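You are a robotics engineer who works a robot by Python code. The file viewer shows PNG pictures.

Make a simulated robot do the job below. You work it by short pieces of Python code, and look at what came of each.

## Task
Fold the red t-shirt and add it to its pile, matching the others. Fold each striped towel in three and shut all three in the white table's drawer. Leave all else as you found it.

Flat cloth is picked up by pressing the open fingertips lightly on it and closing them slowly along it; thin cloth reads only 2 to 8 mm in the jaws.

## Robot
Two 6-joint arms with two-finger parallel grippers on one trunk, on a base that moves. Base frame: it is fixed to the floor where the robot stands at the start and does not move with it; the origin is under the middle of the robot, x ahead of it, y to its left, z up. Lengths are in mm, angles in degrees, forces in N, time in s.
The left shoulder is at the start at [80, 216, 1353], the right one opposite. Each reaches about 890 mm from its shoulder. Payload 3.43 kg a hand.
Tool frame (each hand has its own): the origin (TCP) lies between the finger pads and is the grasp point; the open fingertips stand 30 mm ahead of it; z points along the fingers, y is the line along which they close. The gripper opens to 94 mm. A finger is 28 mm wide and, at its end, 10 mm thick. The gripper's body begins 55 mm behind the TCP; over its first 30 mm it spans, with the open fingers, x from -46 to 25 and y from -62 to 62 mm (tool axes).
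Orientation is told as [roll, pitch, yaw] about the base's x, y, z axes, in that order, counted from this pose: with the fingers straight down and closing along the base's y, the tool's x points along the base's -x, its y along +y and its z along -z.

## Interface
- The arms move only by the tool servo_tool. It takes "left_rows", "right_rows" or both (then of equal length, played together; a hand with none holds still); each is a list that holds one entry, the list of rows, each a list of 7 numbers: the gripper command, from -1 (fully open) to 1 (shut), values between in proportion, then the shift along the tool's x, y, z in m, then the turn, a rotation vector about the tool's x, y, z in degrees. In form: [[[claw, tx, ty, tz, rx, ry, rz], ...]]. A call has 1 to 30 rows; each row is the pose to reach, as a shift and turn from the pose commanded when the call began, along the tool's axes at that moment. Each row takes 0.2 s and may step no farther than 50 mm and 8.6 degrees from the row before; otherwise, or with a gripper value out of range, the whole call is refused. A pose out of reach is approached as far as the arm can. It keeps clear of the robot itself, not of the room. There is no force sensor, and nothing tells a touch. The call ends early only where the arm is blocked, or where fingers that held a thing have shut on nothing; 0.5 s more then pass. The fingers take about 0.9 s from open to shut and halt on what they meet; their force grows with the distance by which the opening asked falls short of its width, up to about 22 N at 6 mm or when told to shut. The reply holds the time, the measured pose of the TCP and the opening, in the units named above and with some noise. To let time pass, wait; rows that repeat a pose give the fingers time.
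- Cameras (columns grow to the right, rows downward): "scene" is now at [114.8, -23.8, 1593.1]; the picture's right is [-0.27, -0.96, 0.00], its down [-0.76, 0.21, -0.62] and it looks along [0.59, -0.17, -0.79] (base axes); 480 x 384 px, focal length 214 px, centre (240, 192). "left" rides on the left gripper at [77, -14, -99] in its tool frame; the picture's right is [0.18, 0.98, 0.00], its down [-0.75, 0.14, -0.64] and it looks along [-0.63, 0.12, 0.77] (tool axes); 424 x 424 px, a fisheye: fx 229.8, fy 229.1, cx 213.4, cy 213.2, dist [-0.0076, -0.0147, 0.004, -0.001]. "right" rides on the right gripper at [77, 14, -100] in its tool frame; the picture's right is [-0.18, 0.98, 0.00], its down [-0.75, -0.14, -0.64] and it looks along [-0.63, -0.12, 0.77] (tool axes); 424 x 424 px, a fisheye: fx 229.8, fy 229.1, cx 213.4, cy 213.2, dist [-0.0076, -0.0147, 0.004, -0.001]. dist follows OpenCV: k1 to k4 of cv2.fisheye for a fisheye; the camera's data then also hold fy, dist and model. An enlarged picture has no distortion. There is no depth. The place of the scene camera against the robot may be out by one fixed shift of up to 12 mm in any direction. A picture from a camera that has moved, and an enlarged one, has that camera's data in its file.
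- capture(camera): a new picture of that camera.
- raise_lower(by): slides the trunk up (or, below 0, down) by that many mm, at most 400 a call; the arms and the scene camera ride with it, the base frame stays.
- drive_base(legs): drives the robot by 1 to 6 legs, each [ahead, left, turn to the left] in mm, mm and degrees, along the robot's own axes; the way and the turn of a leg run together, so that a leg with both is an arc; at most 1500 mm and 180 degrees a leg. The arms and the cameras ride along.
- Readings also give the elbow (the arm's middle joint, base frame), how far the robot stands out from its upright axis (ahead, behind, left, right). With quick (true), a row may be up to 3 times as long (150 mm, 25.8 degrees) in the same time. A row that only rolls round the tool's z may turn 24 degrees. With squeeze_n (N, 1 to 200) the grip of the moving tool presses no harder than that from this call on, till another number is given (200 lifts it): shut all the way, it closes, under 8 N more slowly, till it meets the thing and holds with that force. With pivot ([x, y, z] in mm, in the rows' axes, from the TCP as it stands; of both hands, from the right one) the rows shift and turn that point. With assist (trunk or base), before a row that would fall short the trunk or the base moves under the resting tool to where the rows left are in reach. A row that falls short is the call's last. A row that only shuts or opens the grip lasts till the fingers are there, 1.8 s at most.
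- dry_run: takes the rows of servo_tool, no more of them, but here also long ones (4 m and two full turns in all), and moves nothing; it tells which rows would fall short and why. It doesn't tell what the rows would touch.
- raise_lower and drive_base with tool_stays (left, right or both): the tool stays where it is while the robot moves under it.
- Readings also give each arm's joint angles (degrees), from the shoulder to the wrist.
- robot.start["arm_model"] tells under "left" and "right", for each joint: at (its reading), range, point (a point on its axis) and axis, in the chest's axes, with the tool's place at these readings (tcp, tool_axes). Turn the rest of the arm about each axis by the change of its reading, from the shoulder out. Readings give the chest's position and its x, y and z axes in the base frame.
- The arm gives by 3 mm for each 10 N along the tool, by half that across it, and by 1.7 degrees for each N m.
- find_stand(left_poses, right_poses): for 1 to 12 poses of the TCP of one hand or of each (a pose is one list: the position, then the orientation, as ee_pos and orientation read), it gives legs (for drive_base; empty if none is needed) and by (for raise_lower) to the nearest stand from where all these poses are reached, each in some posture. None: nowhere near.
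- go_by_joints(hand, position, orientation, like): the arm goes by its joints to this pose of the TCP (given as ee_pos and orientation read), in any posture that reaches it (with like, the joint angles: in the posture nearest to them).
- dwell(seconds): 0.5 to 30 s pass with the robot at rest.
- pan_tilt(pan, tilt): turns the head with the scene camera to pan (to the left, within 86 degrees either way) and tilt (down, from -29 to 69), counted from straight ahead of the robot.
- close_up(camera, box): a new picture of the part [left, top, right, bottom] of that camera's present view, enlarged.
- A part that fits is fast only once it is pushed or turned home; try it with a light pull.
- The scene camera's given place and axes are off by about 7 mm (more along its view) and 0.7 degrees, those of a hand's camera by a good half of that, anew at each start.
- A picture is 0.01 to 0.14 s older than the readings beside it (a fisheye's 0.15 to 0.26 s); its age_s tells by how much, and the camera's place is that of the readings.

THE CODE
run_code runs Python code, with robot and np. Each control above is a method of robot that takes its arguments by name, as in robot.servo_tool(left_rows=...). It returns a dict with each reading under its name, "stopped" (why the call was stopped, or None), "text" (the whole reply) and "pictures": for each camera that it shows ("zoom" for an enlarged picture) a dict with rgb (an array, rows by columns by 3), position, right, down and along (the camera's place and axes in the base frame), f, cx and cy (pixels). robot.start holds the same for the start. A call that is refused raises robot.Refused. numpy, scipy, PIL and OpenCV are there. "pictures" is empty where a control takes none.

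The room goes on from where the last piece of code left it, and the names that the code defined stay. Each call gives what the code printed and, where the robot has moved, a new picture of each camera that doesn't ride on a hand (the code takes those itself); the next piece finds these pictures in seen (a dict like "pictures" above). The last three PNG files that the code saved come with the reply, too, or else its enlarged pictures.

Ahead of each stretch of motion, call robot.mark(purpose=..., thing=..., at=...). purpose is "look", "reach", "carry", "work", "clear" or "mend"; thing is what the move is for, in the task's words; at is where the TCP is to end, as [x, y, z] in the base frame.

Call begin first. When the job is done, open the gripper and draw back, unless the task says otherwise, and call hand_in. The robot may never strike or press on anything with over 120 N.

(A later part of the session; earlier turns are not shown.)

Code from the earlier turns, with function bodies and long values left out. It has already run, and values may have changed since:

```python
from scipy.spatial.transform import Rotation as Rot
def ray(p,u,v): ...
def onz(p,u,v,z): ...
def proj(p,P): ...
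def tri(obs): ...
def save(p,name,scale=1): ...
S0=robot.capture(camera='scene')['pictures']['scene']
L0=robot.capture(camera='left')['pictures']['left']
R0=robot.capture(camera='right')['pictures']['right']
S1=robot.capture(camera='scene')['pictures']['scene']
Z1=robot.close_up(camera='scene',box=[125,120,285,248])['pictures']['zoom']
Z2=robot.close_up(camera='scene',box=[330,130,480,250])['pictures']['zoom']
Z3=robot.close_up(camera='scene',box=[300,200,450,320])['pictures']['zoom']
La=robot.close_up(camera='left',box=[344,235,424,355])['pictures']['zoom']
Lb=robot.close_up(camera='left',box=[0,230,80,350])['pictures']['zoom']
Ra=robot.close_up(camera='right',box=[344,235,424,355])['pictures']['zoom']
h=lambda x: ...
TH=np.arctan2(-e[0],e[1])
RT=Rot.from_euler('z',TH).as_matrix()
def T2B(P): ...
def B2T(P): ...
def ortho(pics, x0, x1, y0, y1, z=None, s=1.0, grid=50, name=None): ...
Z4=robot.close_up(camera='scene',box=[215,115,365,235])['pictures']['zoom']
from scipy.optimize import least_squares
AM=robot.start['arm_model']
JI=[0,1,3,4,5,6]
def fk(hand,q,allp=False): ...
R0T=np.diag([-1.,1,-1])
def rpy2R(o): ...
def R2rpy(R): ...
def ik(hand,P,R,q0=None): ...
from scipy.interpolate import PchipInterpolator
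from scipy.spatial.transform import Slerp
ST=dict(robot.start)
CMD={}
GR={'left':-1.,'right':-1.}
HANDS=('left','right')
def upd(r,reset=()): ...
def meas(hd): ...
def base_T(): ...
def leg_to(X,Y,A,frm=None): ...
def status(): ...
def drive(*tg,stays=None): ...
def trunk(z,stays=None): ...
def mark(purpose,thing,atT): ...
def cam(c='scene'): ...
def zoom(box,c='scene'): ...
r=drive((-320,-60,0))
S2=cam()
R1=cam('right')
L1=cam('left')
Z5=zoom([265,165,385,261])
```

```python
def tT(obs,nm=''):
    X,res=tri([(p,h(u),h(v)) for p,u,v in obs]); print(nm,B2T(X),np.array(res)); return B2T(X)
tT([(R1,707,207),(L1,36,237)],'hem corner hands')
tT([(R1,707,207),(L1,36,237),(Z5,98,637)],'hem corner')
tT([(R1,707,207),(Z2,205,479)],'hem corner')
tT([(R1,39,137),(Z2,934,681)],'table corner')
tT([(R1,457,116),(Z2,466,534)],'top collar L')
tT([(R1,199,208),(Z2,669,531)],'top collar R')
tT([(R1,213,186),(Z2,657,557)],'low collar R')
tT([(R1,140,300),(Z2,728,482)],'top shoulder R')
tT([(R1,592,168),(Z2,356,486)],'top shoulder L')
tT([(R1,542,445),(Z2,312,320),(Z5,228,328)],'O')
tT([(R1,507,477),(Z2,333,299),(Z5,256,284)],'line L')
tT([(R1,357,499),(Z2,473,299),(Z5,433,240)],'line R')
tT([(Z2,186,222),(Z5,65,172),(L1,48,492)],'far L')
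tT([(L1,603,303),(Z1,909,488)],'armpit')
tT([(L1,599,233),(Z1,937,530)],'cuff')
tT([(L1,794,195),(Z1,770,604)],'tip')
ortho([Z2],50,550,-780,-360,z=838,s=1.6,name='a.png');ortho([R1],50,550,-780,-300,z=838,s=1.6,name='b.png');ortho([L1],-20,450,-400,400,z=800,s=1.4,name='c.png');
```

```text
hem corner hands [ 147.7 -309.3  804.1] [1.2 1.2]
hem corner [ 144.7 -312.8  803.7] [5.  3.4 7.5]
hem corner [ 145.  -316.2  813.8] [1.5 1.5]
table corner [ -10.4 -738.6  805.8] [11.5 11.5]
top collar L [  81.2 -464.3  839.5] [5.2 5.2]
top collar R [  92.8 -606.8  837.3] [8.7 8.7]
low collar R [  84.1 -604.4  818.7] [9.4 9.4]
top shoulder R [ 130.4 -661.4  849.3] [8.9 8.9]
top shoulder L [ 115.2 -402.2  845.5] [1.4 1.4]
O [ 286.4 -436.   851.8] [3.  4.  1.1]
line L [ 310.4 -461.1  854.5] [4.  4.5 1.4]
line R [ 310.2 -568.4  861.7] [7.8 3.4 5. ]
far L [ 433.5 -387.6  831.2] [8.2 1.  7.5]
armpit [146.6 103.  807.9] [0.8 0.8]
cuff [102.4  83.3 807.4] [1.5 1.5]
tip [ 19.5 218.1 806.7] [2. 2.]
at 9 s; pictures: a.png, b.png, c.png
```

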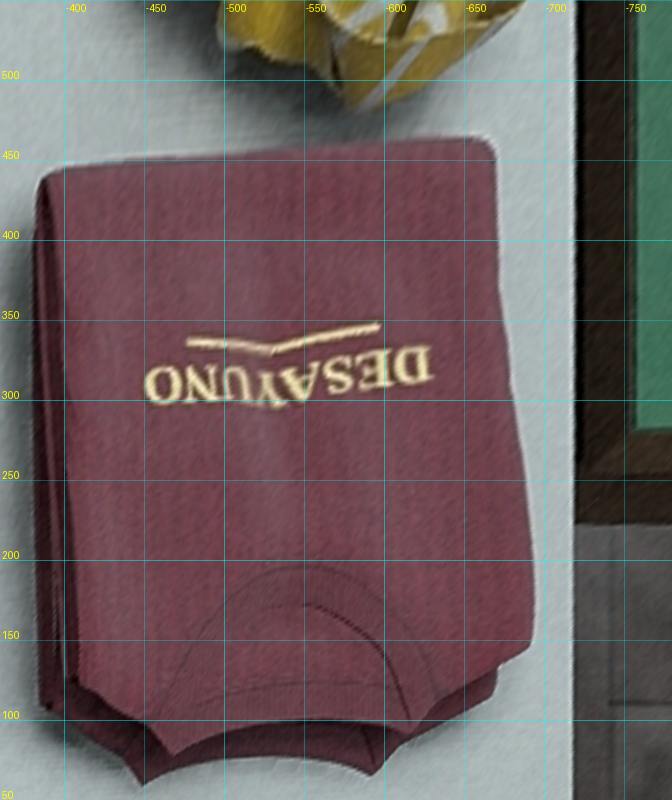

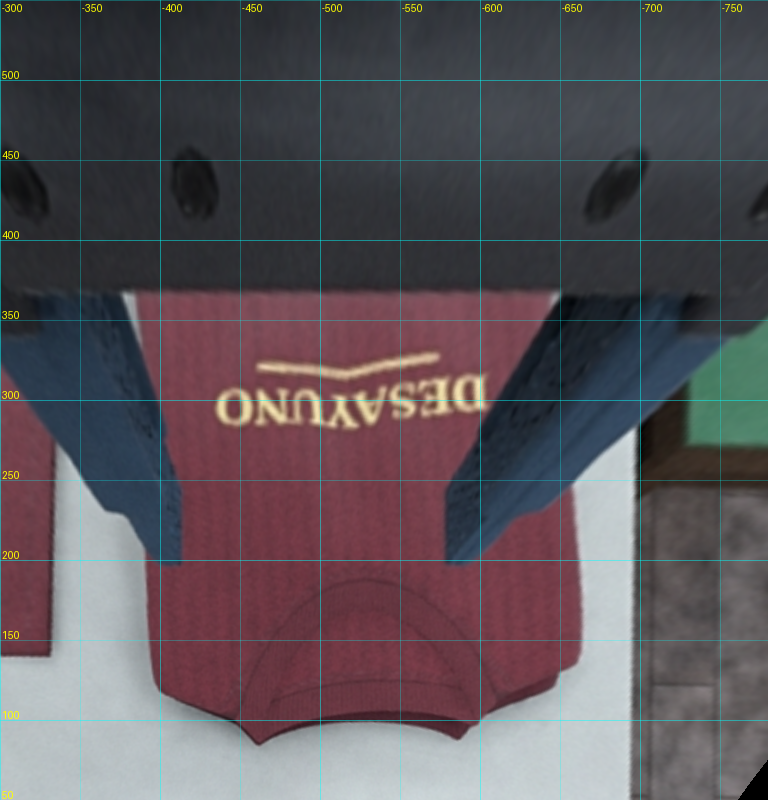

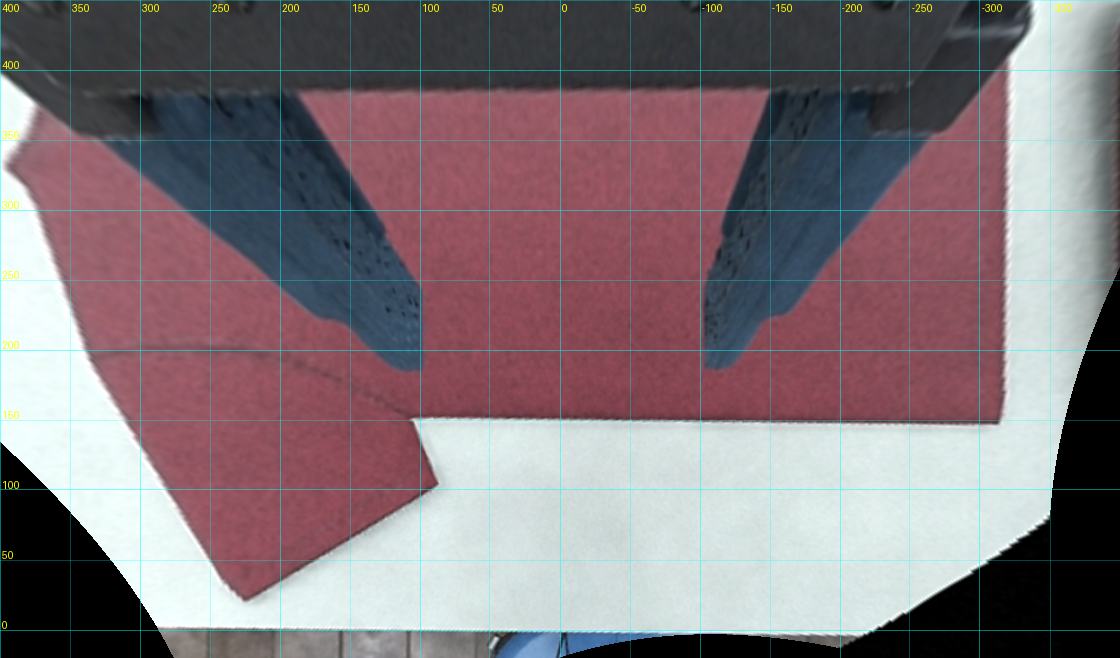

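```python
Z6=zoom([20,150,190,286]);Z7=zoom([140,125,330,277]);Z8=zoom([130,215,400,345])
for p in (Z6,Z7,Z8): print(p['rgb'].shape)
save(Z6,'a.png',2);save(Z7,'b.png',2);save(Z8,'c.png',2)
```

```text
(384, 480, 3)
(384, 480, 3)
(384, 480, 3)
at 9 s; pictures: a.png, b.png, c.png
```

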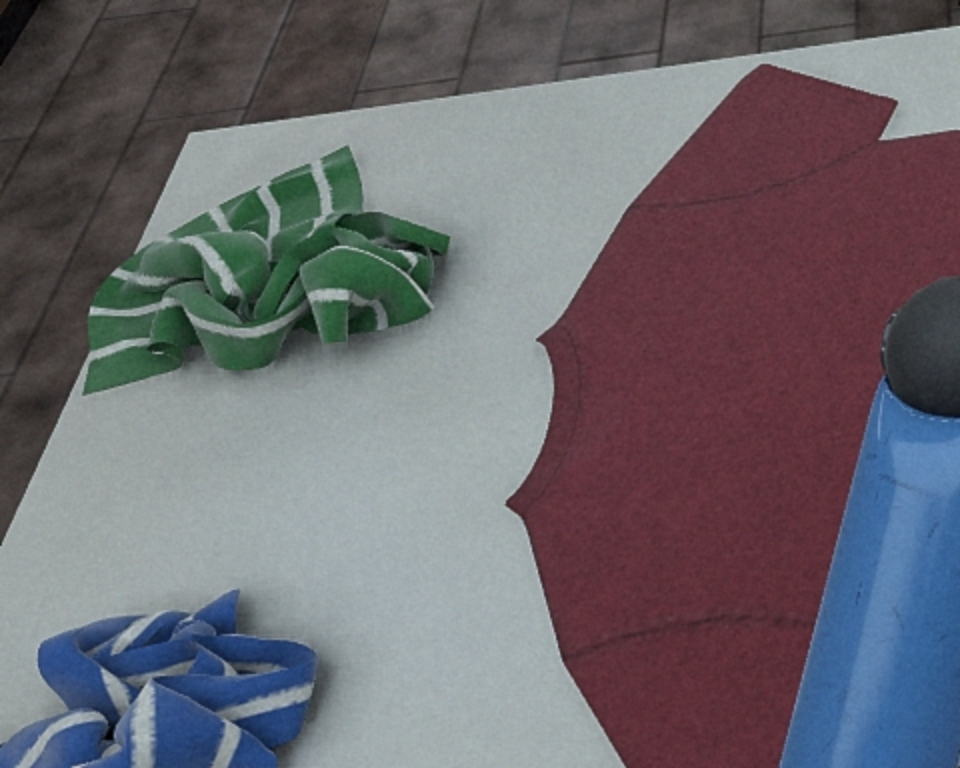

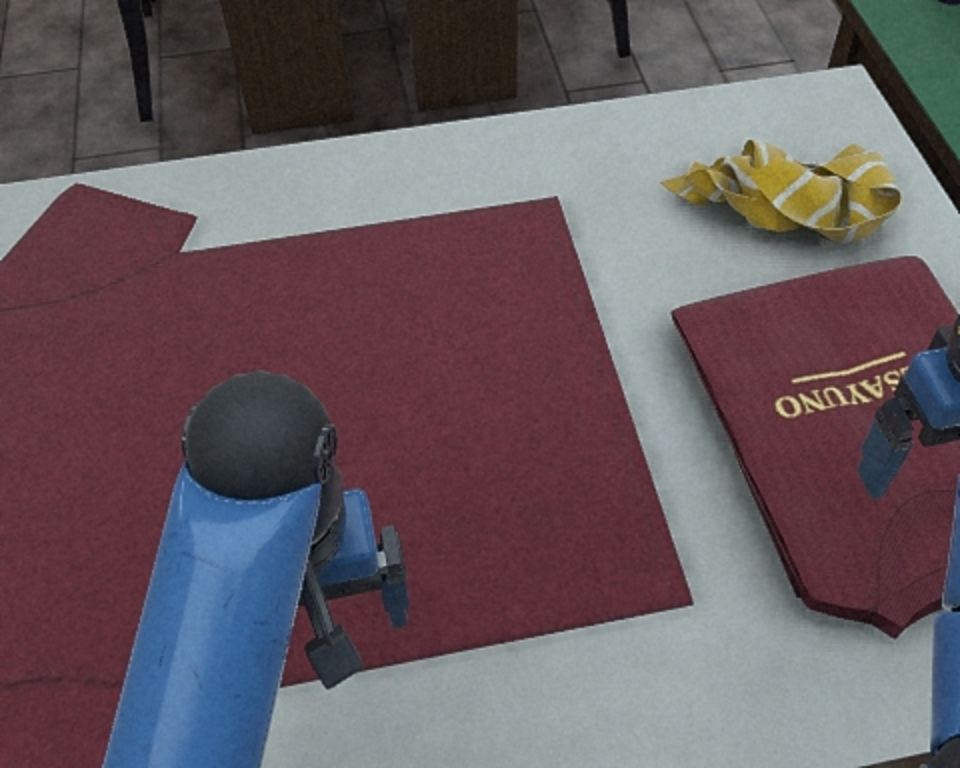

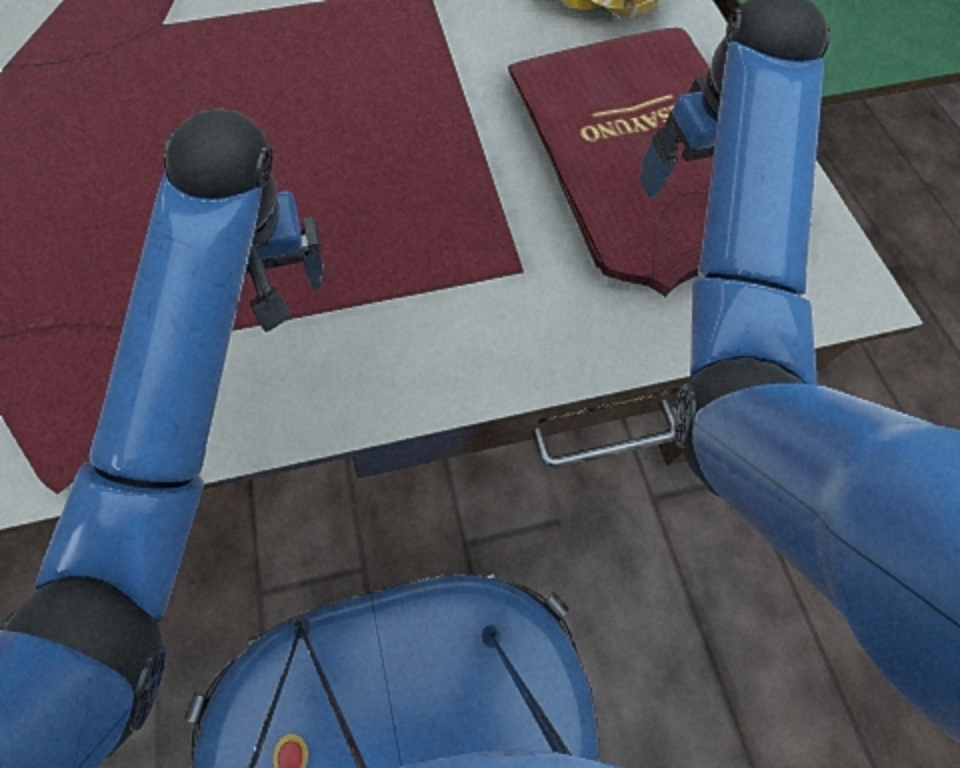

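```python
save(Z4,'a.png',2)
Z9=zoom([185,215,245,263]);Z10=zoom([295,185,355,233])
save(Z9,'b.png',2);save(Z10,'c.png',2)
```

```text
at 9 s; pictures: a.png, b.png, c.png
```

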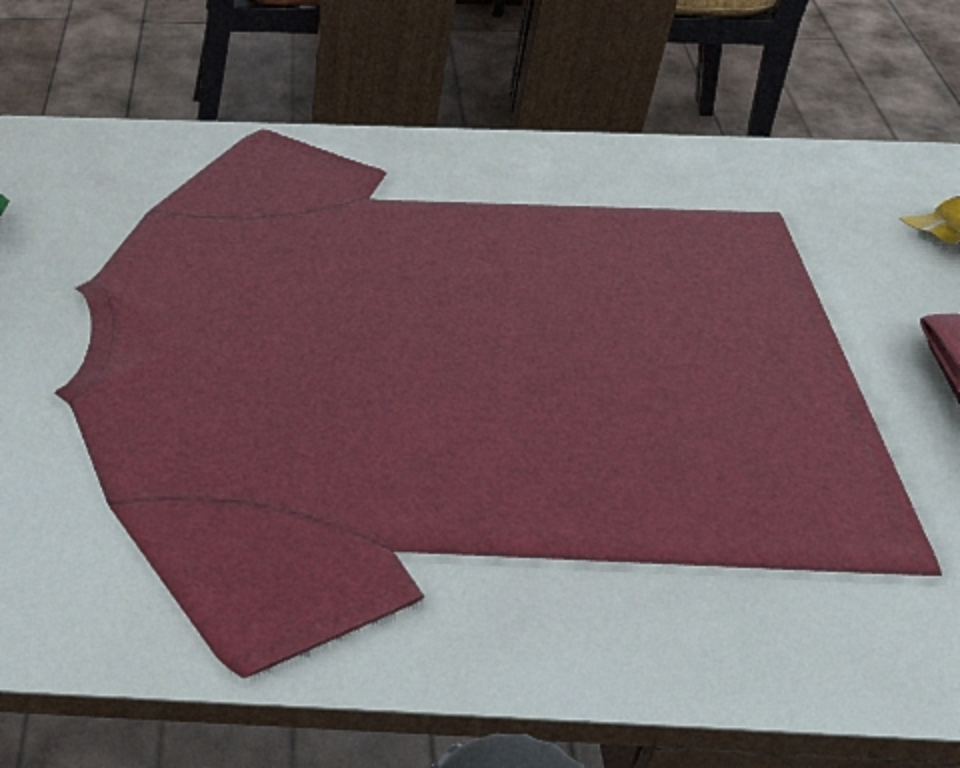

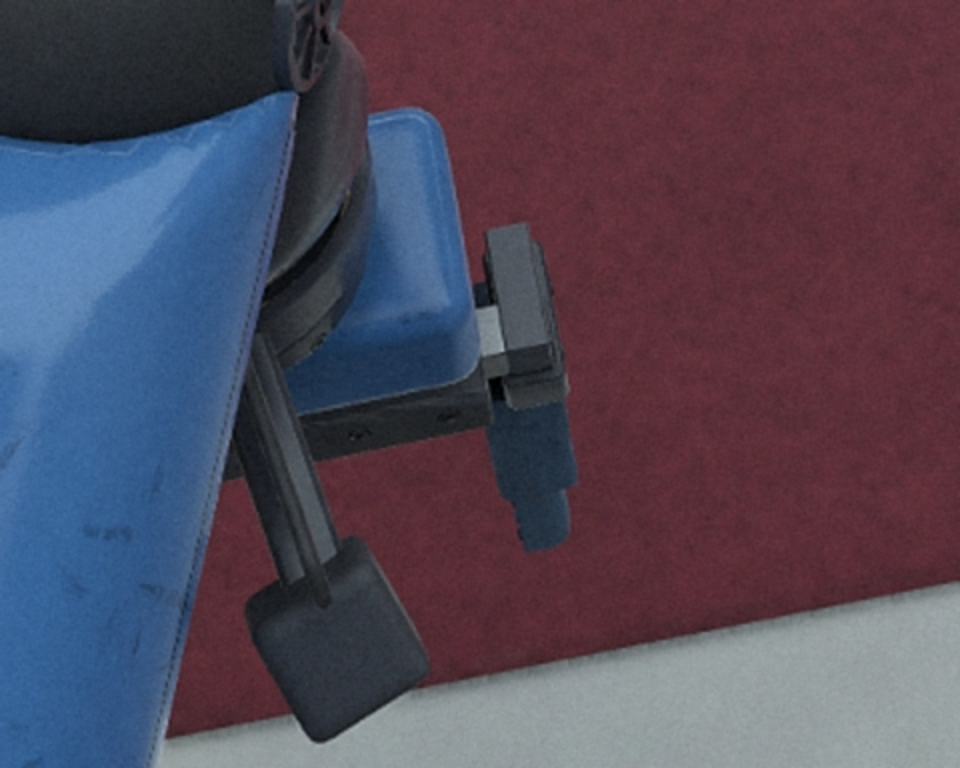

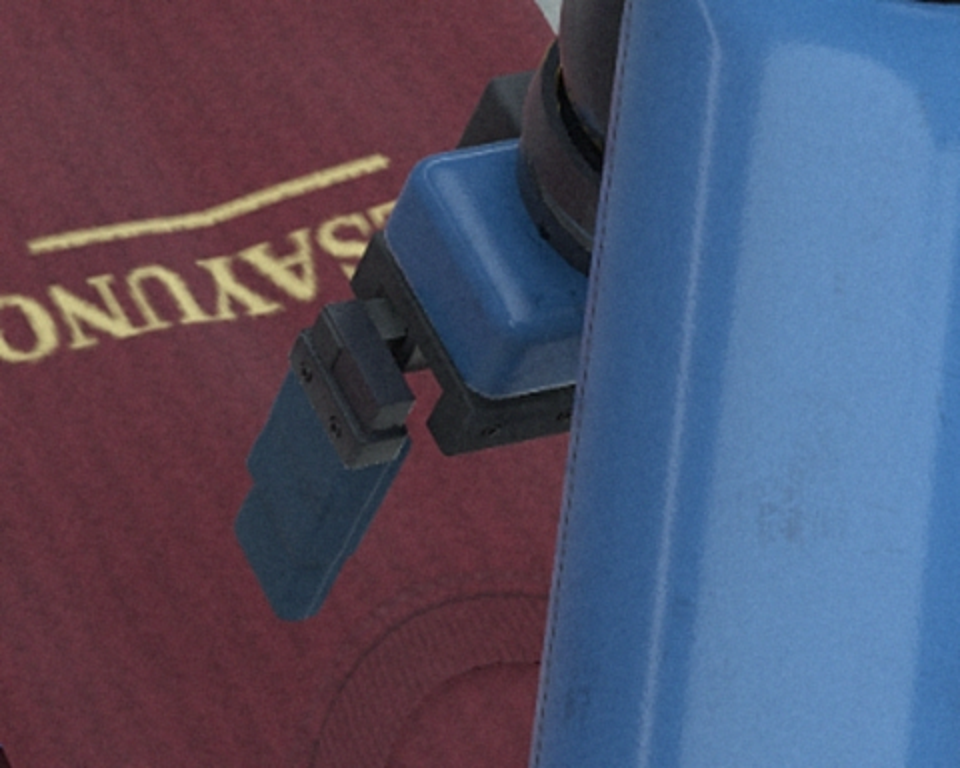

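```python
PTS={
'tfl':('t',[(Z1,339,72),(Z6,189,132)]),
'tfr':('t',[(Z2,410,52),(Z7,861,65)]),
'tnr':('t',[(Z2,934,681),(Z8,922,324),(R1,39,137),(Lb,183,191)]),
'hemN':('s',[(Z2,205,479),(Z4,942,575),(Z7,693,603),(R1,707,207),(L1,36,237)]),
'hemF':('s',[(Z2,47,116),(Z4,780,212),(Z7,557,196)]),
'pitF':('s',[(Z1,886,156),(Z4,369,199),(Z6,879,141),(Z7,181,252),(R1,838,541)]),
'cufF':('s',[(Z1,902,131),(Z4,386,173),(Z6,898,100),(Z7,197,215),(Ra,541,273)]),
'pitN':('s',[(Z1,909,488),(Z4,394,551),(L1,603,303),(Ra,731,119)]),
'cufN':('s',[(Z1,937,530),(Z4,424,597),(L1,599,233)]),
'colN':('s',[(Z1,592,338),(Z4,55,393),(Z6,505,503),(L1,747,509)]),
'colF':('s',[(Z1,611,240),(Z4,76,287),(Z6,536,340)]),
'tipN':('s',[(Z1,770,604),(Z4,246,678),(Z8,57,492),(L1,794,195)]),
'blue':('f',[(Z1,345,552),(La,542,105)]),
'grn':('f',[(Z1,274,218),(Z6,83,395)]),
'grn2':('f',[(Z1,457,97),(Z6,349,146)]),
'yel':('f',[(Z2,163,123),(Z7,660,183)]),
'colL':('f',[(R1,457,116),(Z2,466,534),(Z5,430,673)]),
'colR':('f',[(R1,199,208),(Z2,669,531)]),
'lcolR':('f',[(R1,213,186),(Z2,657,557)]),
'shR':('f',[(R1,140,300),(Z2,728,482)]),
'lineL':('f',[(R1,507,477),(Z2,333,299),(Z5,256,284)]),
'lineR':('f',[(R1,357,499),(Z2,473,299),(Z5,433,240)]),
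}
for p in (S0,S1,Z1,Z2,Z3,Z4): p['cam']='scene';p['hd']=0.
for p in (S2,Z5,Z6,Z7,Z8,Z9,Z10): p['cam']='scene';p['hd']=21.2
for p in (L0,La,Lb,L1): p['cam']='left'
for p in (R0,Ra,R1): p['cam']='right'
def corr(p,c):
    o={'scene':0,'left':9,'right':15}[p['cam']]
    A=np.stack([p['right'],p['down'],p['along']],1)
    A2=A@Rot.from_rotvec(np.radians(c[o:o+3])).as_matrix()
    pos=p['position']+A@c[o+3:o+6]
    if o==0: pos=pos+Rot.from_euler('z',p['hd'],degrees=True).apply(c[6:9])
    q=dict(p);q.update(position=pos,right=A2[:,0],down=A2[:,1],along=A2[:,2]);return q
names=list(PTS)
X0=np.array([tri([(p,h(u),h(v)) for p,u,v in PTS[n][1]])[0] for n in names])
sig=np.r_[[.45]*3,[4,4,6],[5]*3,[.28]*3,[2.5,2.5,3.5],[.28]*3,[2.5,2.5,3.5]]
def resf(x,off=0.):
    c=x[:21];zt=x[21];X=x[22:].reshape(-1,3);r=list(c/sig);cache={}
    for n,P in zip(names,X):
        k,obs=PTS[n]
        if k=='t': r.append((P[2]-zt)/0.5)
        if k=='s': r.append((P[2]-zt-3)/1.5)
        for p,u,v in obs:
            q=cache.setdefault(id(p),None) or corr(p,c);cache[id(p)]=q
            r+=list((proj(q,P)[0]+off-[h(u),h(v)])/0.7)
    return np.array(r)
for off in (0,-.5):
    s=least_squares(resf,np.r_[np.zeros(21),800,X0.ravel()],args=(off,),loss='soft_l1')
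    cov=np.linalg.inv(s.jac.T@s.jac)
    print(off,'cost',s.cost,'cal',np.round(s.x[:21],2).tolist(),'zt',s.x[21],'+-',cov[21,21]**.5)
    if off==0: s0=s
for n,P in zip(names,s.x[22:].reshape(-1,3)): print(n,B2T(P))
```

```text
0 cost 16.010875928489213 cal [0.16, 0.04, 0.59, -3.77, 0.17, 13.13, 4.44, -0.03, -6.16, -0.12, -0.11, 0.05, 0.43, 0.34, 1.08, -0.03, 0.0, -0.19, -1.4, 0.22, -3.88] zt 800.5420971090012 +- 2.8972472259113657
-0.5 cost 15.517557903232742 cal [0.2, 0.0, 0.55, -4.55, 0.15, 12.42, 4.96, -0.2, -6.43, -0.03, -0.14, 0.02, 0.22, 0.19, 0.84, -0.01, -0.03, -0.23, -1.15, 0.2, -4.27] zt 801.0408352233205 +- 2.8967252056181727
tfl [810.  755.6 801.1]
tfr [ 789.6 -744.2  801.1]
tnr [  -9.9 -732.7  801. ]
hemN [ 147.1 -308.2  804.3]
hemF [ 642.4 -316.5  804.3]
pitF [650.   99.6 803.1]
cufF [699.8  79.8 804.4]
pitN [150.8 106.5 803.4]
cufN [105.5  87.1 803.3]
colN [327.3 391.7 803.8]
colF [479.6 388.9 804.7]
tipN [ 22.2 221.2 805. ]
blue [ 57.1 558.7 804.7]
grn [505.3 746.9 802.1]
grn2 [756.7 599.4 801.1]
yel [ 640.1 -434.8  801.4]
colL [  83.2 -460.9  824.9]
colR [  97.  -610.4  820.9]
lcolR [  87.8 -607.1  802.7]
shR [ 137.  -668.   832.2]
lineL [ 324.3 -460.2  837.7]
lineR [ 332.  -576.5  836.3]
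at 9 s; pictures: none, as the robot has not moved
```

```python
CAL=s0.x[:21].copy(); ZT=800.5
def cam(c='scene'):
    p=robot.capture(camera=c)['pictures'][c];p['cam']=c;p['hd']=ST['robot x, y, heading'][2];q=corr(p,CAL);q['raw']=p;return q
def zoom(box,c='scene'):
    p=robot.close_up(camera=c,box=[float(b) for b in box])['pictures']['zoom'];p['cam']=c;p['hd']=ST['robot x, y, heading'][2];q=corr(p,CAL);q['raw']=p;return q
C=lambda p:corr(p,CAL)
ortho([C(Z2)],50,550,-760,-340,z=832,s=1.6,name='a.png');ortho([C(R1)],50,550,-760,-300,z=832,s=1.6,name='b.png');ortho([C(S1),C(Z4)],-50,850,-400,450,z=803,s=1.1,name='c.png');
```

```text
at 9 s; pictures: a.png, b.png, c.png
```

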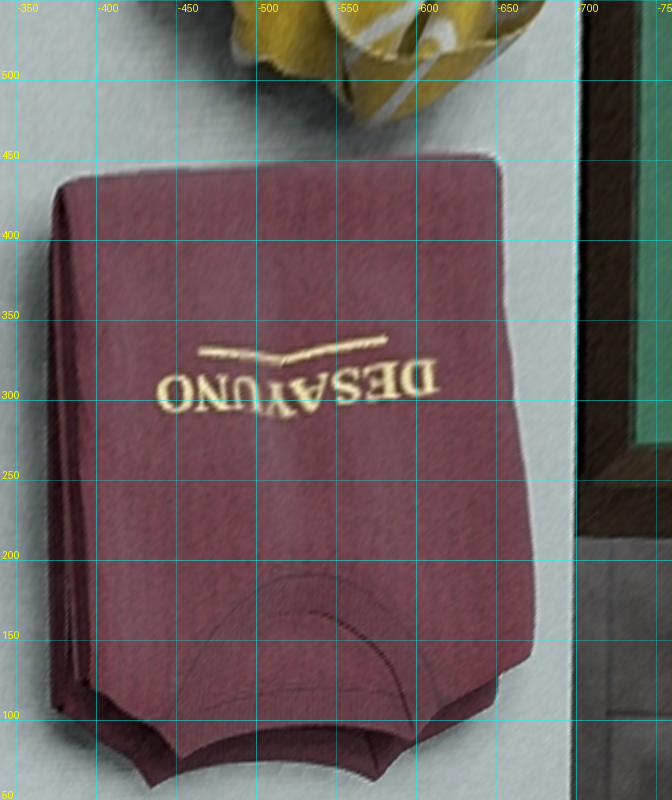

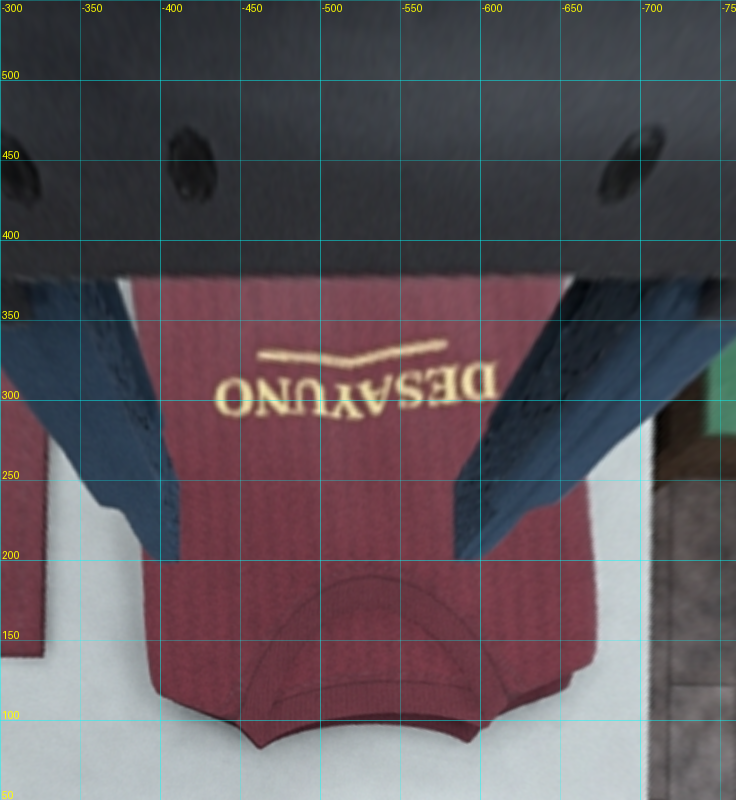

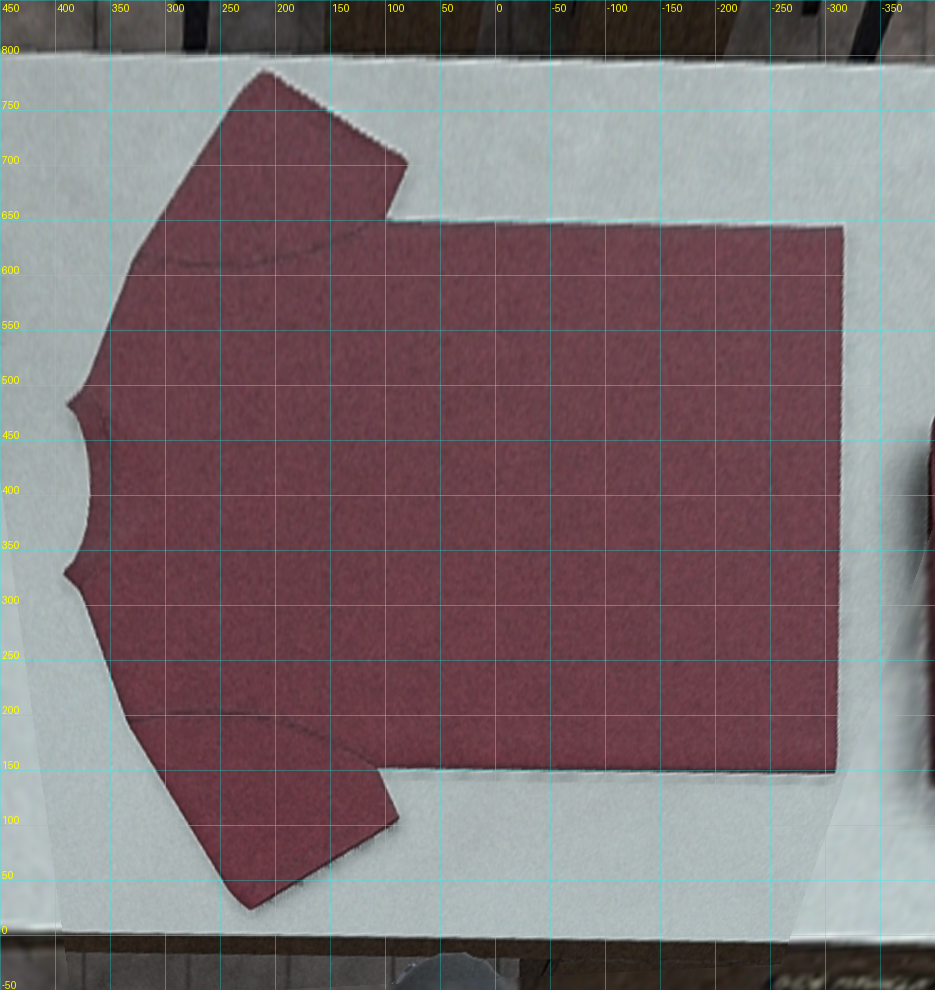

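```python
def ori(yaw=0,tilt=0,az=0):
    """table frame: tool yawed about vertical, then fingers tilted by `tilt` toward azimuth az"""
    ax=np.array([np.sin(np.radians(az)),-np.cos(np.radians(az)),0])
    return RT@Rot.from_rotvec(ax*np.radians(tilt)).as_matrix()@Rot.from_euler('z',yaw,degrees=True).as_matrix()@R0T
def K(P,R,w=None,tip=True):
    """key: P = fingertip point (table frame) unless tip=False; w = opening mm"""
    Pb=T2B(P)
    if tip: Pb=Pb-30*R[:,2]
    return (Pb,R,w)
def tipT(hd,cmd=False):
    P,R=CMD[hd] if cmd else meas(hd); return B2T(P+30*R[:,2])
g2w=lambda g:(1-g)*47.; w2g=lambda w:float(np.clip(1-w/47.,-1,1))
def plan(keys,v=40.,wr=7.5,nmin=None,ease=True,start=None):
    """keys: {hand:[key,...]} equal lengths. -> {hand:[(P,R,g)...]} rows"""
    hs=list(keys);n=len(keys[hs[0]]);full={}
    for hd in hs:
        s=(CMD[hd][0],CMD[hd][1],g2w(GR[hd])) if start is None else start[hd]
        L=[s]
        for k in keys[hd]: L.append((k[0],k[1],L[-1][2] if k[2] is None else k[2]))
        full[hd]=L
    vs=np.broadcast_to(v,(n,));dt=[]
    for i in range(n):
        d=0.3
        for hd in hs:
            a,b=full[hd][i],full[hd][i+1]
            d=max(d,np.linalg.norm(b[0]-a[0])/vs[i],np.degrees(Rot.from_matrix(a[1].T@b[1]).magnitude())/wr)
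        if nmin is not None: d=max(d,np.broadcast_to(nmin,(n,))[i])
        dt.append(d)
    T=np.r_[0,np.cumsum(dt)];N=int(np.ceil(T[-1]))+(1 if ease else 0)
    while True:
        u=np.arange(1,N+1)/N
        if ease and N>=4:
            sp=np.ones(N);sp[0]=sp[-1]=.5;u=np.cumsum(sp)/sp.sum()
        ts=np.minimum(u*T[-1],T[-1]);out={};ok=True
        for hd in hs:
            L=full[hd];Ps=np.array([B2T(k[0]+30*k[1][:,2]) for k in L])
            Pi=T2B(PchipInterpolator(T,Ps)(ts));Ri=Slerp(T,Rot.from_matrix([k[1] for k in L]))(ts).as_matrix()
            wi=np.interp(ts,T,[k[2] for k in L])
            rows=[(p-30*r[:,2],r,w2g(w)) for p,r,w in zip(Pi,Ri,wi)];out[hd]=rows
            pp,pr=L[0][0],L[0][1]
            for p,r,_ in rows:
                if np.linalg.norm(p-pp)>49 or np.degrees(Rot.from_matrix(pr.T@r).magnitude())>8.4: ok=False
                pp,pr=p,r
        if ok: return out
        N+=1
def torows(hd,rows):
    P0,R0=CMD[hd]
    return [[float(g)]+[float(x) for x in R0.T@(p-P0)/1000]+[float(x) for x in np.degrees(Rot.from_matrix(R0.T@r).as_rotvec())] for p,r,g in rows]
def chest(base=None,z=None):
    if base is None: return np.array(ST['chest position'],float)+([0,0,0] if z is None else [0,0,z-ST['chest position'][2]]),np.array(ST['chest axes'],float).T
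    return T2B([base[0],base[1],z if z else ST['chest position'][2]]),RT@Rot.from_euler('z',base[2],degrees=True).as_matrix()
def check(pl,base=None,z=None,q0=None,verbose=True):
    c,Rc=chest(base,z);res={}
    for hd,rows in pl.items():
        q=np.array(ST[hd+'_joint angles']) if q0 is None else q0[hd];es=[];qs=[]
        for p,r,_ in rows:
            q,e=ik(hd,Rc.T@(p-c),Rc.T@r,q);es.append(e);qs.append(q)
        qs=np.array(qs);res[hd]=(np.array(es),qs)
        if verbose: print(hd,len(rows),'rows, max err %.1f'%max(es),'bad',[i for i,e in enumerate(es) if e>1.5],'qmin',qs.min(0)[JI],'qmax',qs.max(0)[JI],'maxstep %.0f'%(np.abs(np.diff(qs,axis=0)).max() if len(qs)>1 else 0))
    return res
def run(pl,**kw):
    n=len(next(iter(pl.values())));i=0;nch=int(np.ceil(n/30));sz=int(np.ceil(n/nch))
    while i<n:
        a={hd+'_rows':[torows(hd,rows[i:i+sz])] for hd,rows in pl.items()}
        r=robot.servo_tool(**a,**kw);upd(r)
        for hd,rows in pl.items():
            p,rr,g=rows[min(i+sz,n)-1];CMD[hd]=(p,rr);GR[hd]=g
        if r['stopped']:
            print('STOPPED',r['stopped']);print(r['text'][:600])
            for hd in pl: CMD[hd]=meas(hd)
            return False
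        i+=sz
    return True
def go(left=None,right=None,chk=True,kw={},**k):
    keys={hd:x for hd,x in(('left',left),('right',right)) if x is not None}
    pl=plan(keys,**k)
    if chk:
        res=check(pl,verbose=False)
        if max(e.max() for e,_ in res.values())>4:
            check(pl);raise Exception('out of reach')
    return run(pl,**kw)
def endof(pl): return {hd:(r[-1][0],r[-1][1],g2w(r[-1][2])) for hd,r in pl.items()}
def endq(res): return {hd:x[1][-1] for hd,x in res.items()}
oL,oR=ori(-90),ori(90)
p1=plan({'left':[K([78,196,850],oL,52),K([78,196,812],oL,52)],'right':[K([185,-286,850],oR,52),K([185,-286,812],oR,52)]})
r1=check(p1)
p2=plan({'left':[K([78,196,803],oL,0),K([20,196,830],oL),K([-130,196,840],oL)],'right':[K([185,-286,803],oR,0),K([127,-286,815],oR),K([-23,-286,820],oR)]},start=endof(p1));r2=check(p2,q0=endq(r1))
p3=plan({'left':[K([-80,196,900],oL),K([35,196,955],oL),K([130,196,900],ori(-90,20,180)),K([195,196,820],ori(-90,35,180))],'right':[K([-10,-286,830],oR),K([35,-286,845],oR),K([60,-286,835],ori(90,20,180)),K([75,-286,820],ori(90,35,180))]},start=endof(p2));r3=check(p3,q0=endq(r2))
```

```text
left 14 rows, max err 0.0 bad [] qmin [ -22.2   -4.7   97.9   -0.  -114.7  -97.4] qmax [  7.3   9.8 113.3  -0.  -93.3  18.5] maxstep 11
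right 14 rows, max err 0.0 bad [] qmin [   1.3   11.8   77.9   -0.  -111.   -91.2] qmax [ 25.9  16.3  97.3   0.  -90.1 -29.6] maxstep 7
left 7 rows, max err 0.0 bad [] qmin [   7.3  -37.8   96.6   -0.   -95.8 -109.9] qmax [ 19.7  -4.8 126.2   0.  -88.4 -97.4] maxstep 9
right 7 rows, max err 0.0 bad [] qmin [  1.3 -21.2  76.4   0.  -94.4 -92.3] qmax [  2.4  12.1 113.6   0.  -88.5 -91.2] maxstep 9
left 12 rows, max err 27.1 bad [4, 5, 6, 7, 8, 11] qmin [   4.1  -36.3   12.5   -2.4 -115.  -108.2] qmax [ 18.1  48.2 133.4  -0.  -91.  -93.7] maxstep 44
right 12 rows, max err 6.3 bad [9, 10, 11] qmin [   1.2  -20.9   62.7   -0.7 -115.   -92.3] qmax [  2.4  18.1 114.    0.  -93.  -91.2] maxstep 10
at 9 s; pictures: none, as the robot has not moved
```

```python
mark('reach','red t-shirt',[76,198,842])
go(left=[K([80,190,860],oL,54),K([76,198,812],oL,54)],right=[K([183,-292,860],oR,54),K([185,-286,812],oR,54)],v=[40,20])
status()
L2=cam('left');R2=cam('right')
save(L2,'l.png',2);save(R2,'r.png',2)
```

```text
t 12.7 base [-323.8  -60.7   -0.1] chest z 1429.9 stopped None
left [ 76.8 197.8 841.4] cmd [ 76. 198. 842.] zaxis [-0.0, -0.0, -1.0] open 53.4 q [  7.7  -4.7   0.   97.9   0.1 -93.4 -97.8]
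right [ 185.4 -286.   842. ] cmd [ 185. -286.  842.] zaxis [-0.0, -0.0, -1.0] open 54.1 q [  1.3  12.3   0.   77.9   0.  -90.2 -91.3]
at 13 s; pictures: scene, l.png, r.png
```

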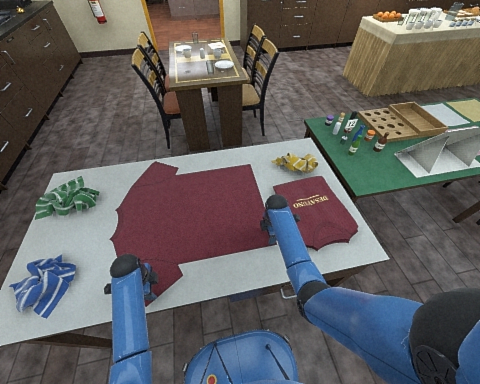

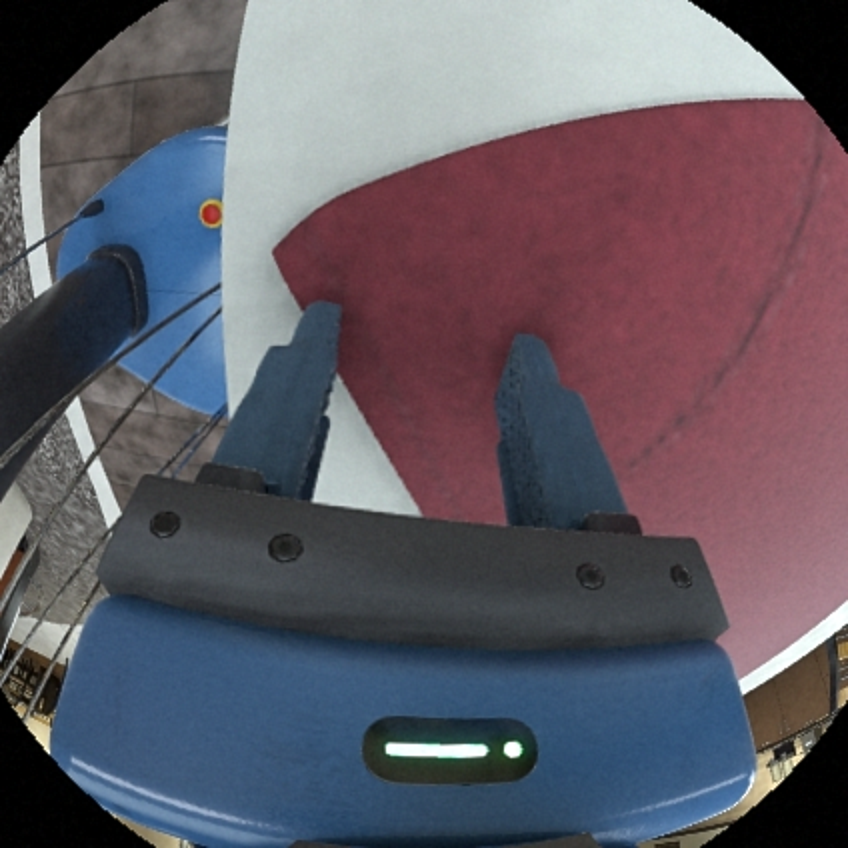

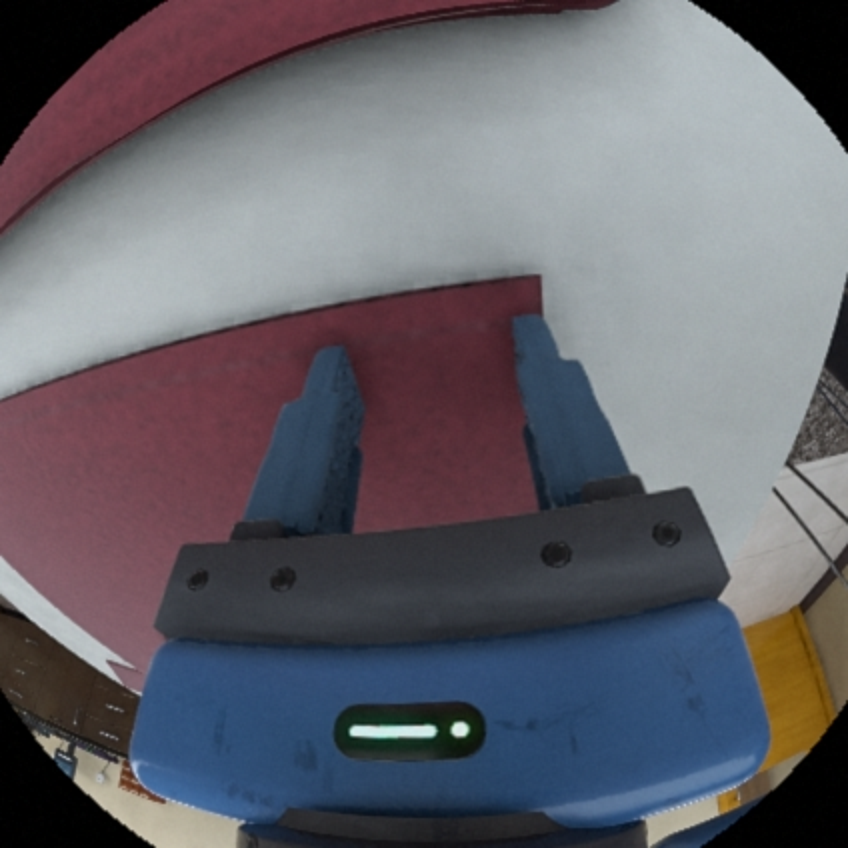

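```python
tT([(C(L1),794,195),(L2,273,251)],'tip');tT([(C(R1),707,207),(R2,541,275),(C(L1),36,237)],'hem')
go(left=[K([77,198,799.5],oL,54)],right=[K([186,-286,799.5],oR,54)],v=6,ease=False)
status();print(tipT('left'),tipT('right'))
```

```text
tip [ 22.4 224.  802.3] [0.3 0.3]
hem [ 146.6 -308.1  804.5] [0.7 0.8 0.5]
t 13.6 base [-323.9  -60.7   -0.1] chest z 1430.1 stopped None
left [ 77.  198.  832.6] cmd [ 77.  198.  829.5] zaxis [-0.0, -0.0, -1.0] open 53.6 q [  7.7  -4.4   0.   95.8   0.1 -91.6 -97.8]
right [ 186.3 -286.1  832.3] cmd [ 186.  -286.   829.5] zaxis [0.0, 0.0, -1.0] open 53.9 q [  1.3  12.8   0.   75.2   0.  -87.8 -91.3]
[ 77.  197.9 802.6] [ 186.4 -286.1  802.3]
at 14 s; pictures: scene
```

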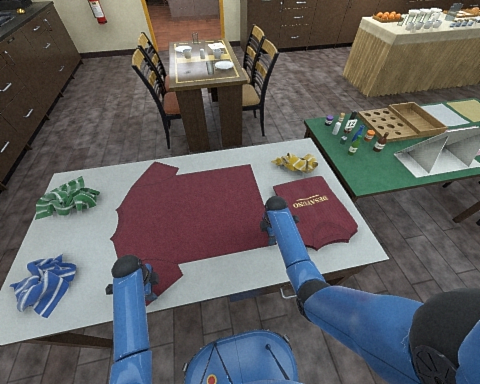

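```python
def pinch(hands,ws,shift={},dz=0):
    pl={}
    for hd in hands:
        P,R=CMD[hd];sv=RT@np.array(shift.get(hd,[0,0,0]),float);w0=g2w(GR[hd])
        pl[hd]=[(P+sv*(w0-w)/w0+np.array([0,0,dz*(w0-w)/w0]),R,w2g(w)) for w in ws]
    return run(pl)
mark('work','red t-shirt',[77,198,830])
pinch(HANDS,[46,38,30,22,14,0,0],dz=1)
status()
L3=cam('left');R3=cam('right')
save(L3,'l.png',2);save(R3,'r.png',2)
```

```text
t 22.0 base [-323.8  -60.7   -0.1] chest z 1429.9 stopped None
left [ 77.8 198.3 832.8] cmd [ 77.  198.  830.5] zaxis [0.0, -0.0, -1.0] open 5.1 q [  7.7  -4.5   0.   96.1   0.1 -91.5 -97.9]
right [ 187.  -285.8  832.4] cmd [ 186.  -286.   830.5] zaxis [0.0, -0.0, -1.0] open 4.5 q [  1.2  12.7   0.   75.4  -0.1 -88.1 -91.3]
at 22 s; pictures: scene, l.png, r.png
```

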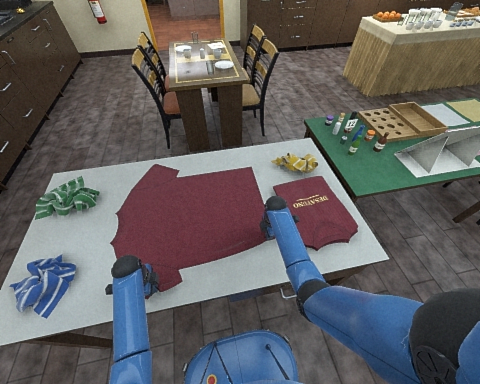

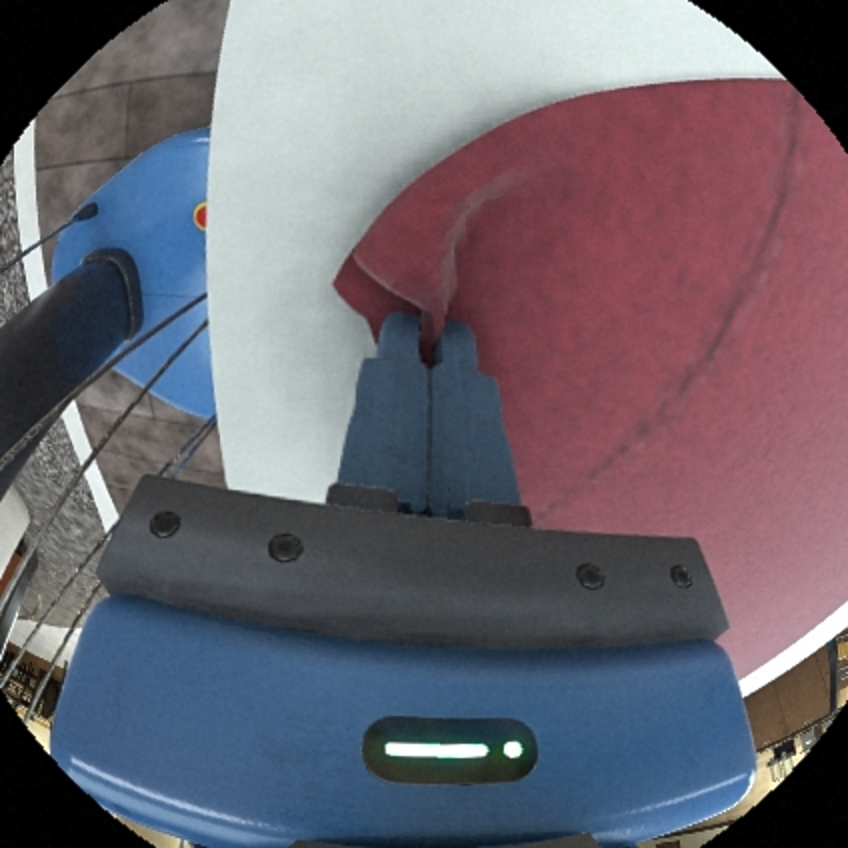

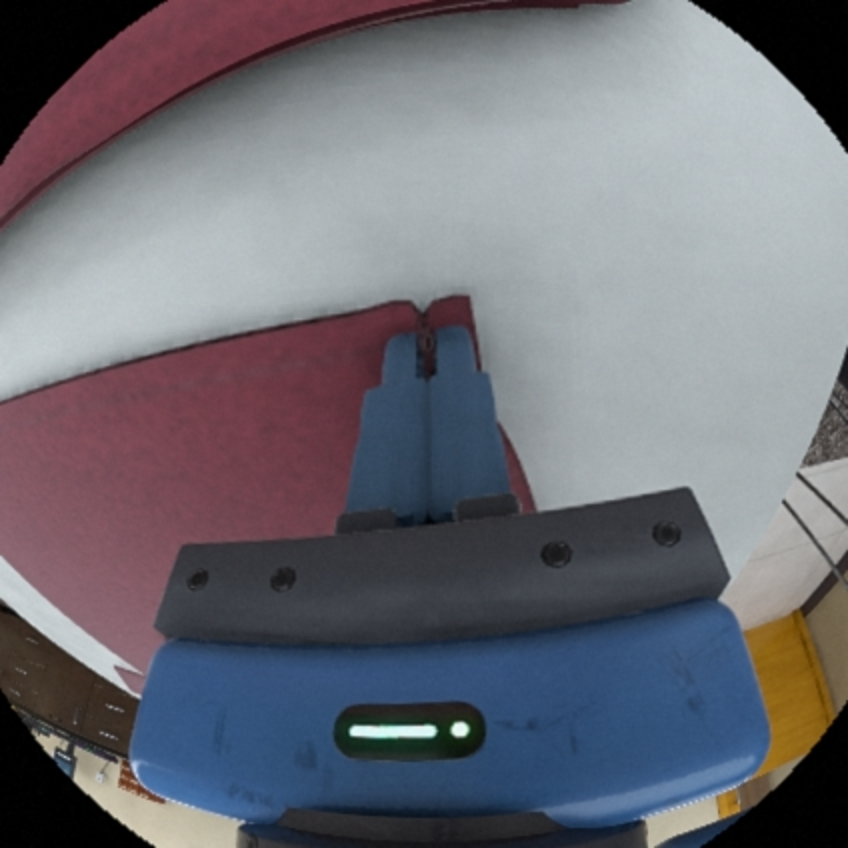

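```python
b=base_T()
def toRob(P): 
    p=B2T(P);return np.array([p[0]-b[0],p[1]-b[1],p[2]])
X,_=tri([(C(Z8),h(290),h(752)),(L2,h(211),h(214))]);print('button',toRob(X),_)
for uv in[(300,625),(490,635),(380,594),(470,575)]: print(uv,toRob(onz(C(Z8),h(uv[0]),h(uv[1]),X[2])))
print('L2 anchor',toRob(onz(L2,h(95),h(207),X[2])),'col',toRob(onz(L2,h(140),h(290),X[2])))
def plane(p,a,b_):
    n=np.cross(ray(p,h(a[0]),h(a[1])),ray(p,h(b_[0]),h(b_[1])));return n/np.linalg.norm(n),p['position']
for sa in [((300,625),(250,768)),((300,625),(360,768)),((490,635),(570,755))]:
  for la in [((220,285),(0,490)),((220,310),(60,540)),((215,415),(160,475))]:
    n1,o1=plane(C(Z8),*sa);n2,o2=plane(L2,*la);out=[]
    for z in(X[2],640,800):
        A=np.array([n1,n2,[0,0,1]]);out.append(toRob(np.linalg.solve(A,[n1@o1,n2@o2,z])))
    print(sa,la,out)
Lz=zoom([0,100,130,340],'left');save(Lz,'a.png',2)
```

```text
button [ 85.5 143.4 278.3] [np.float64(1.6750272783261422), np.float64(1.675027278325985)]
(300, 625) [224.1 108.8 278.3]
(490, 635) [ 152.4 -161.9  278.3]
(380, 594) [236.1 -14.5 278.3]
(470, 575) [ 230.3 -153.8  278.3]
L2 anchor [-150.8  159.8  278.3] col [-64.9   2.1 278.3]
((300, 625), (250, 768)) ((220, 285), (0, 490)) [array([216.1, 113.8, 278.3]), array([146.7, 108. , 640. ]), array([115.9, 105.4, 800. ])]
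((300, 625), (250, 768)) ((220, 310), (60, 540)) [array([214.2, 115. , 278.3]), array([182.6,  85.6, 640. ]), array([168.6,  72.7, 800. ])]
((300, 625), (250, 768)) ((215, 415), (160, 475)) [array([321.2,  48.5, 278.3]), array([232.8,  54.5, 640. ]), array([193.6,  57.1, 800. ])]
((300, 625), (360, 768)) ((220, 285), (0, 490)) [array([199.4, 100.7, 278.3]), array([ 37.8,  23.1, 640. ]), array([-33.6, -11.3, 800. ])]
((300, 625), (360, 768)) ((220, 310), (60, 540)) [array([203.4, 102.1, 278.3]), array([165. ,  64.7, 640. ]), array([148. ,  48.2, 800. ])]
((300, 625), (360, 768)) ((215, 415), (160, 475)) [array([425.4, 174.7, 278.3]), array([269.4,  98.9, 640. ]), array([200.3,  65.3, 800. ])]
((490, 635), (570, 755)) ((220, 285), (0, 490)) [array([-530.2, -468.5,  278.3]), array([-552.2, -437.3,  640. ]), array([-562. , -423.5,  800. ])]
((490, 635), (570, 755)) ((220, 310), (60, 540)) [array([-122.6, -285.4,  278.3]), array([ -78.3, -224.4,  640. ]), array([ -58.7, -197.5,  800. ])]
((490, 635), (570, 755)) ((215, 415), (160, 475)) [array([ 145. , -165.2,  278.3]), array([  50.3, -166.7,  640. ]), array([   8.5, -167.3,  800. ])]
at 22 s; pictures: a.png
```

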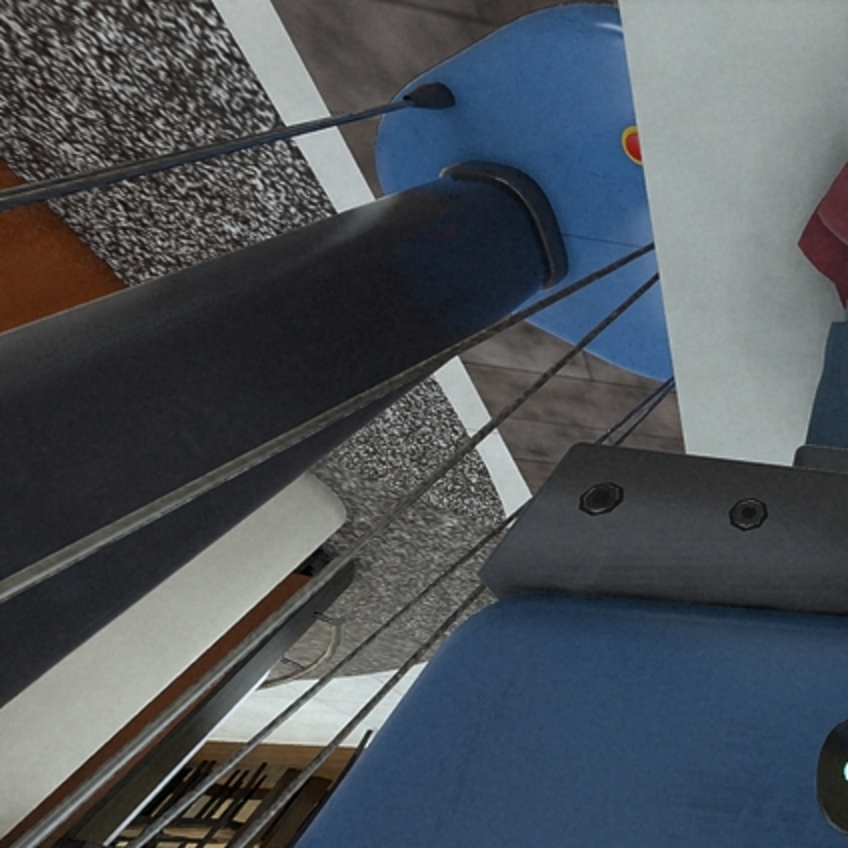

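```python
mark('work','red t-shirt',[-131,198,860])
go(left=[K([70,198,812],oL),K([-131,198,830],oL)],right=[K([179,-286,808],oR),K([-23,-286,815],oR)],v=[8,24])
status()
S3=cam();Za=zoom([80,160,310,344]);save(Za,'a.png',2)
ortho([S3,Za],-200,700,-450,500,z=803,s=1.0,name='o.png');
```

```text
t 25.3 base [-323.9  -60.8   -0.1] chest z 1429.8 stopped None
left [-97.8 198.1 859.9] cmd [-131.  198.  860.] zaxis [0.0, -0.0, -1.0] open 3.5 q [  16.5  -32.3    0.   122.     0.1  -89.6 -106.6]
right [  -5.5 -286.4  845. ] cmd [ -23. -286.  845.] zaxis [-0.0, -0.0, -1.0] open 4.3 q [  2.2 -18.3   0.  110.6  -0.1 -92.4 -92.3]
at 25 s; pictures: scene, a.png, o.png
```

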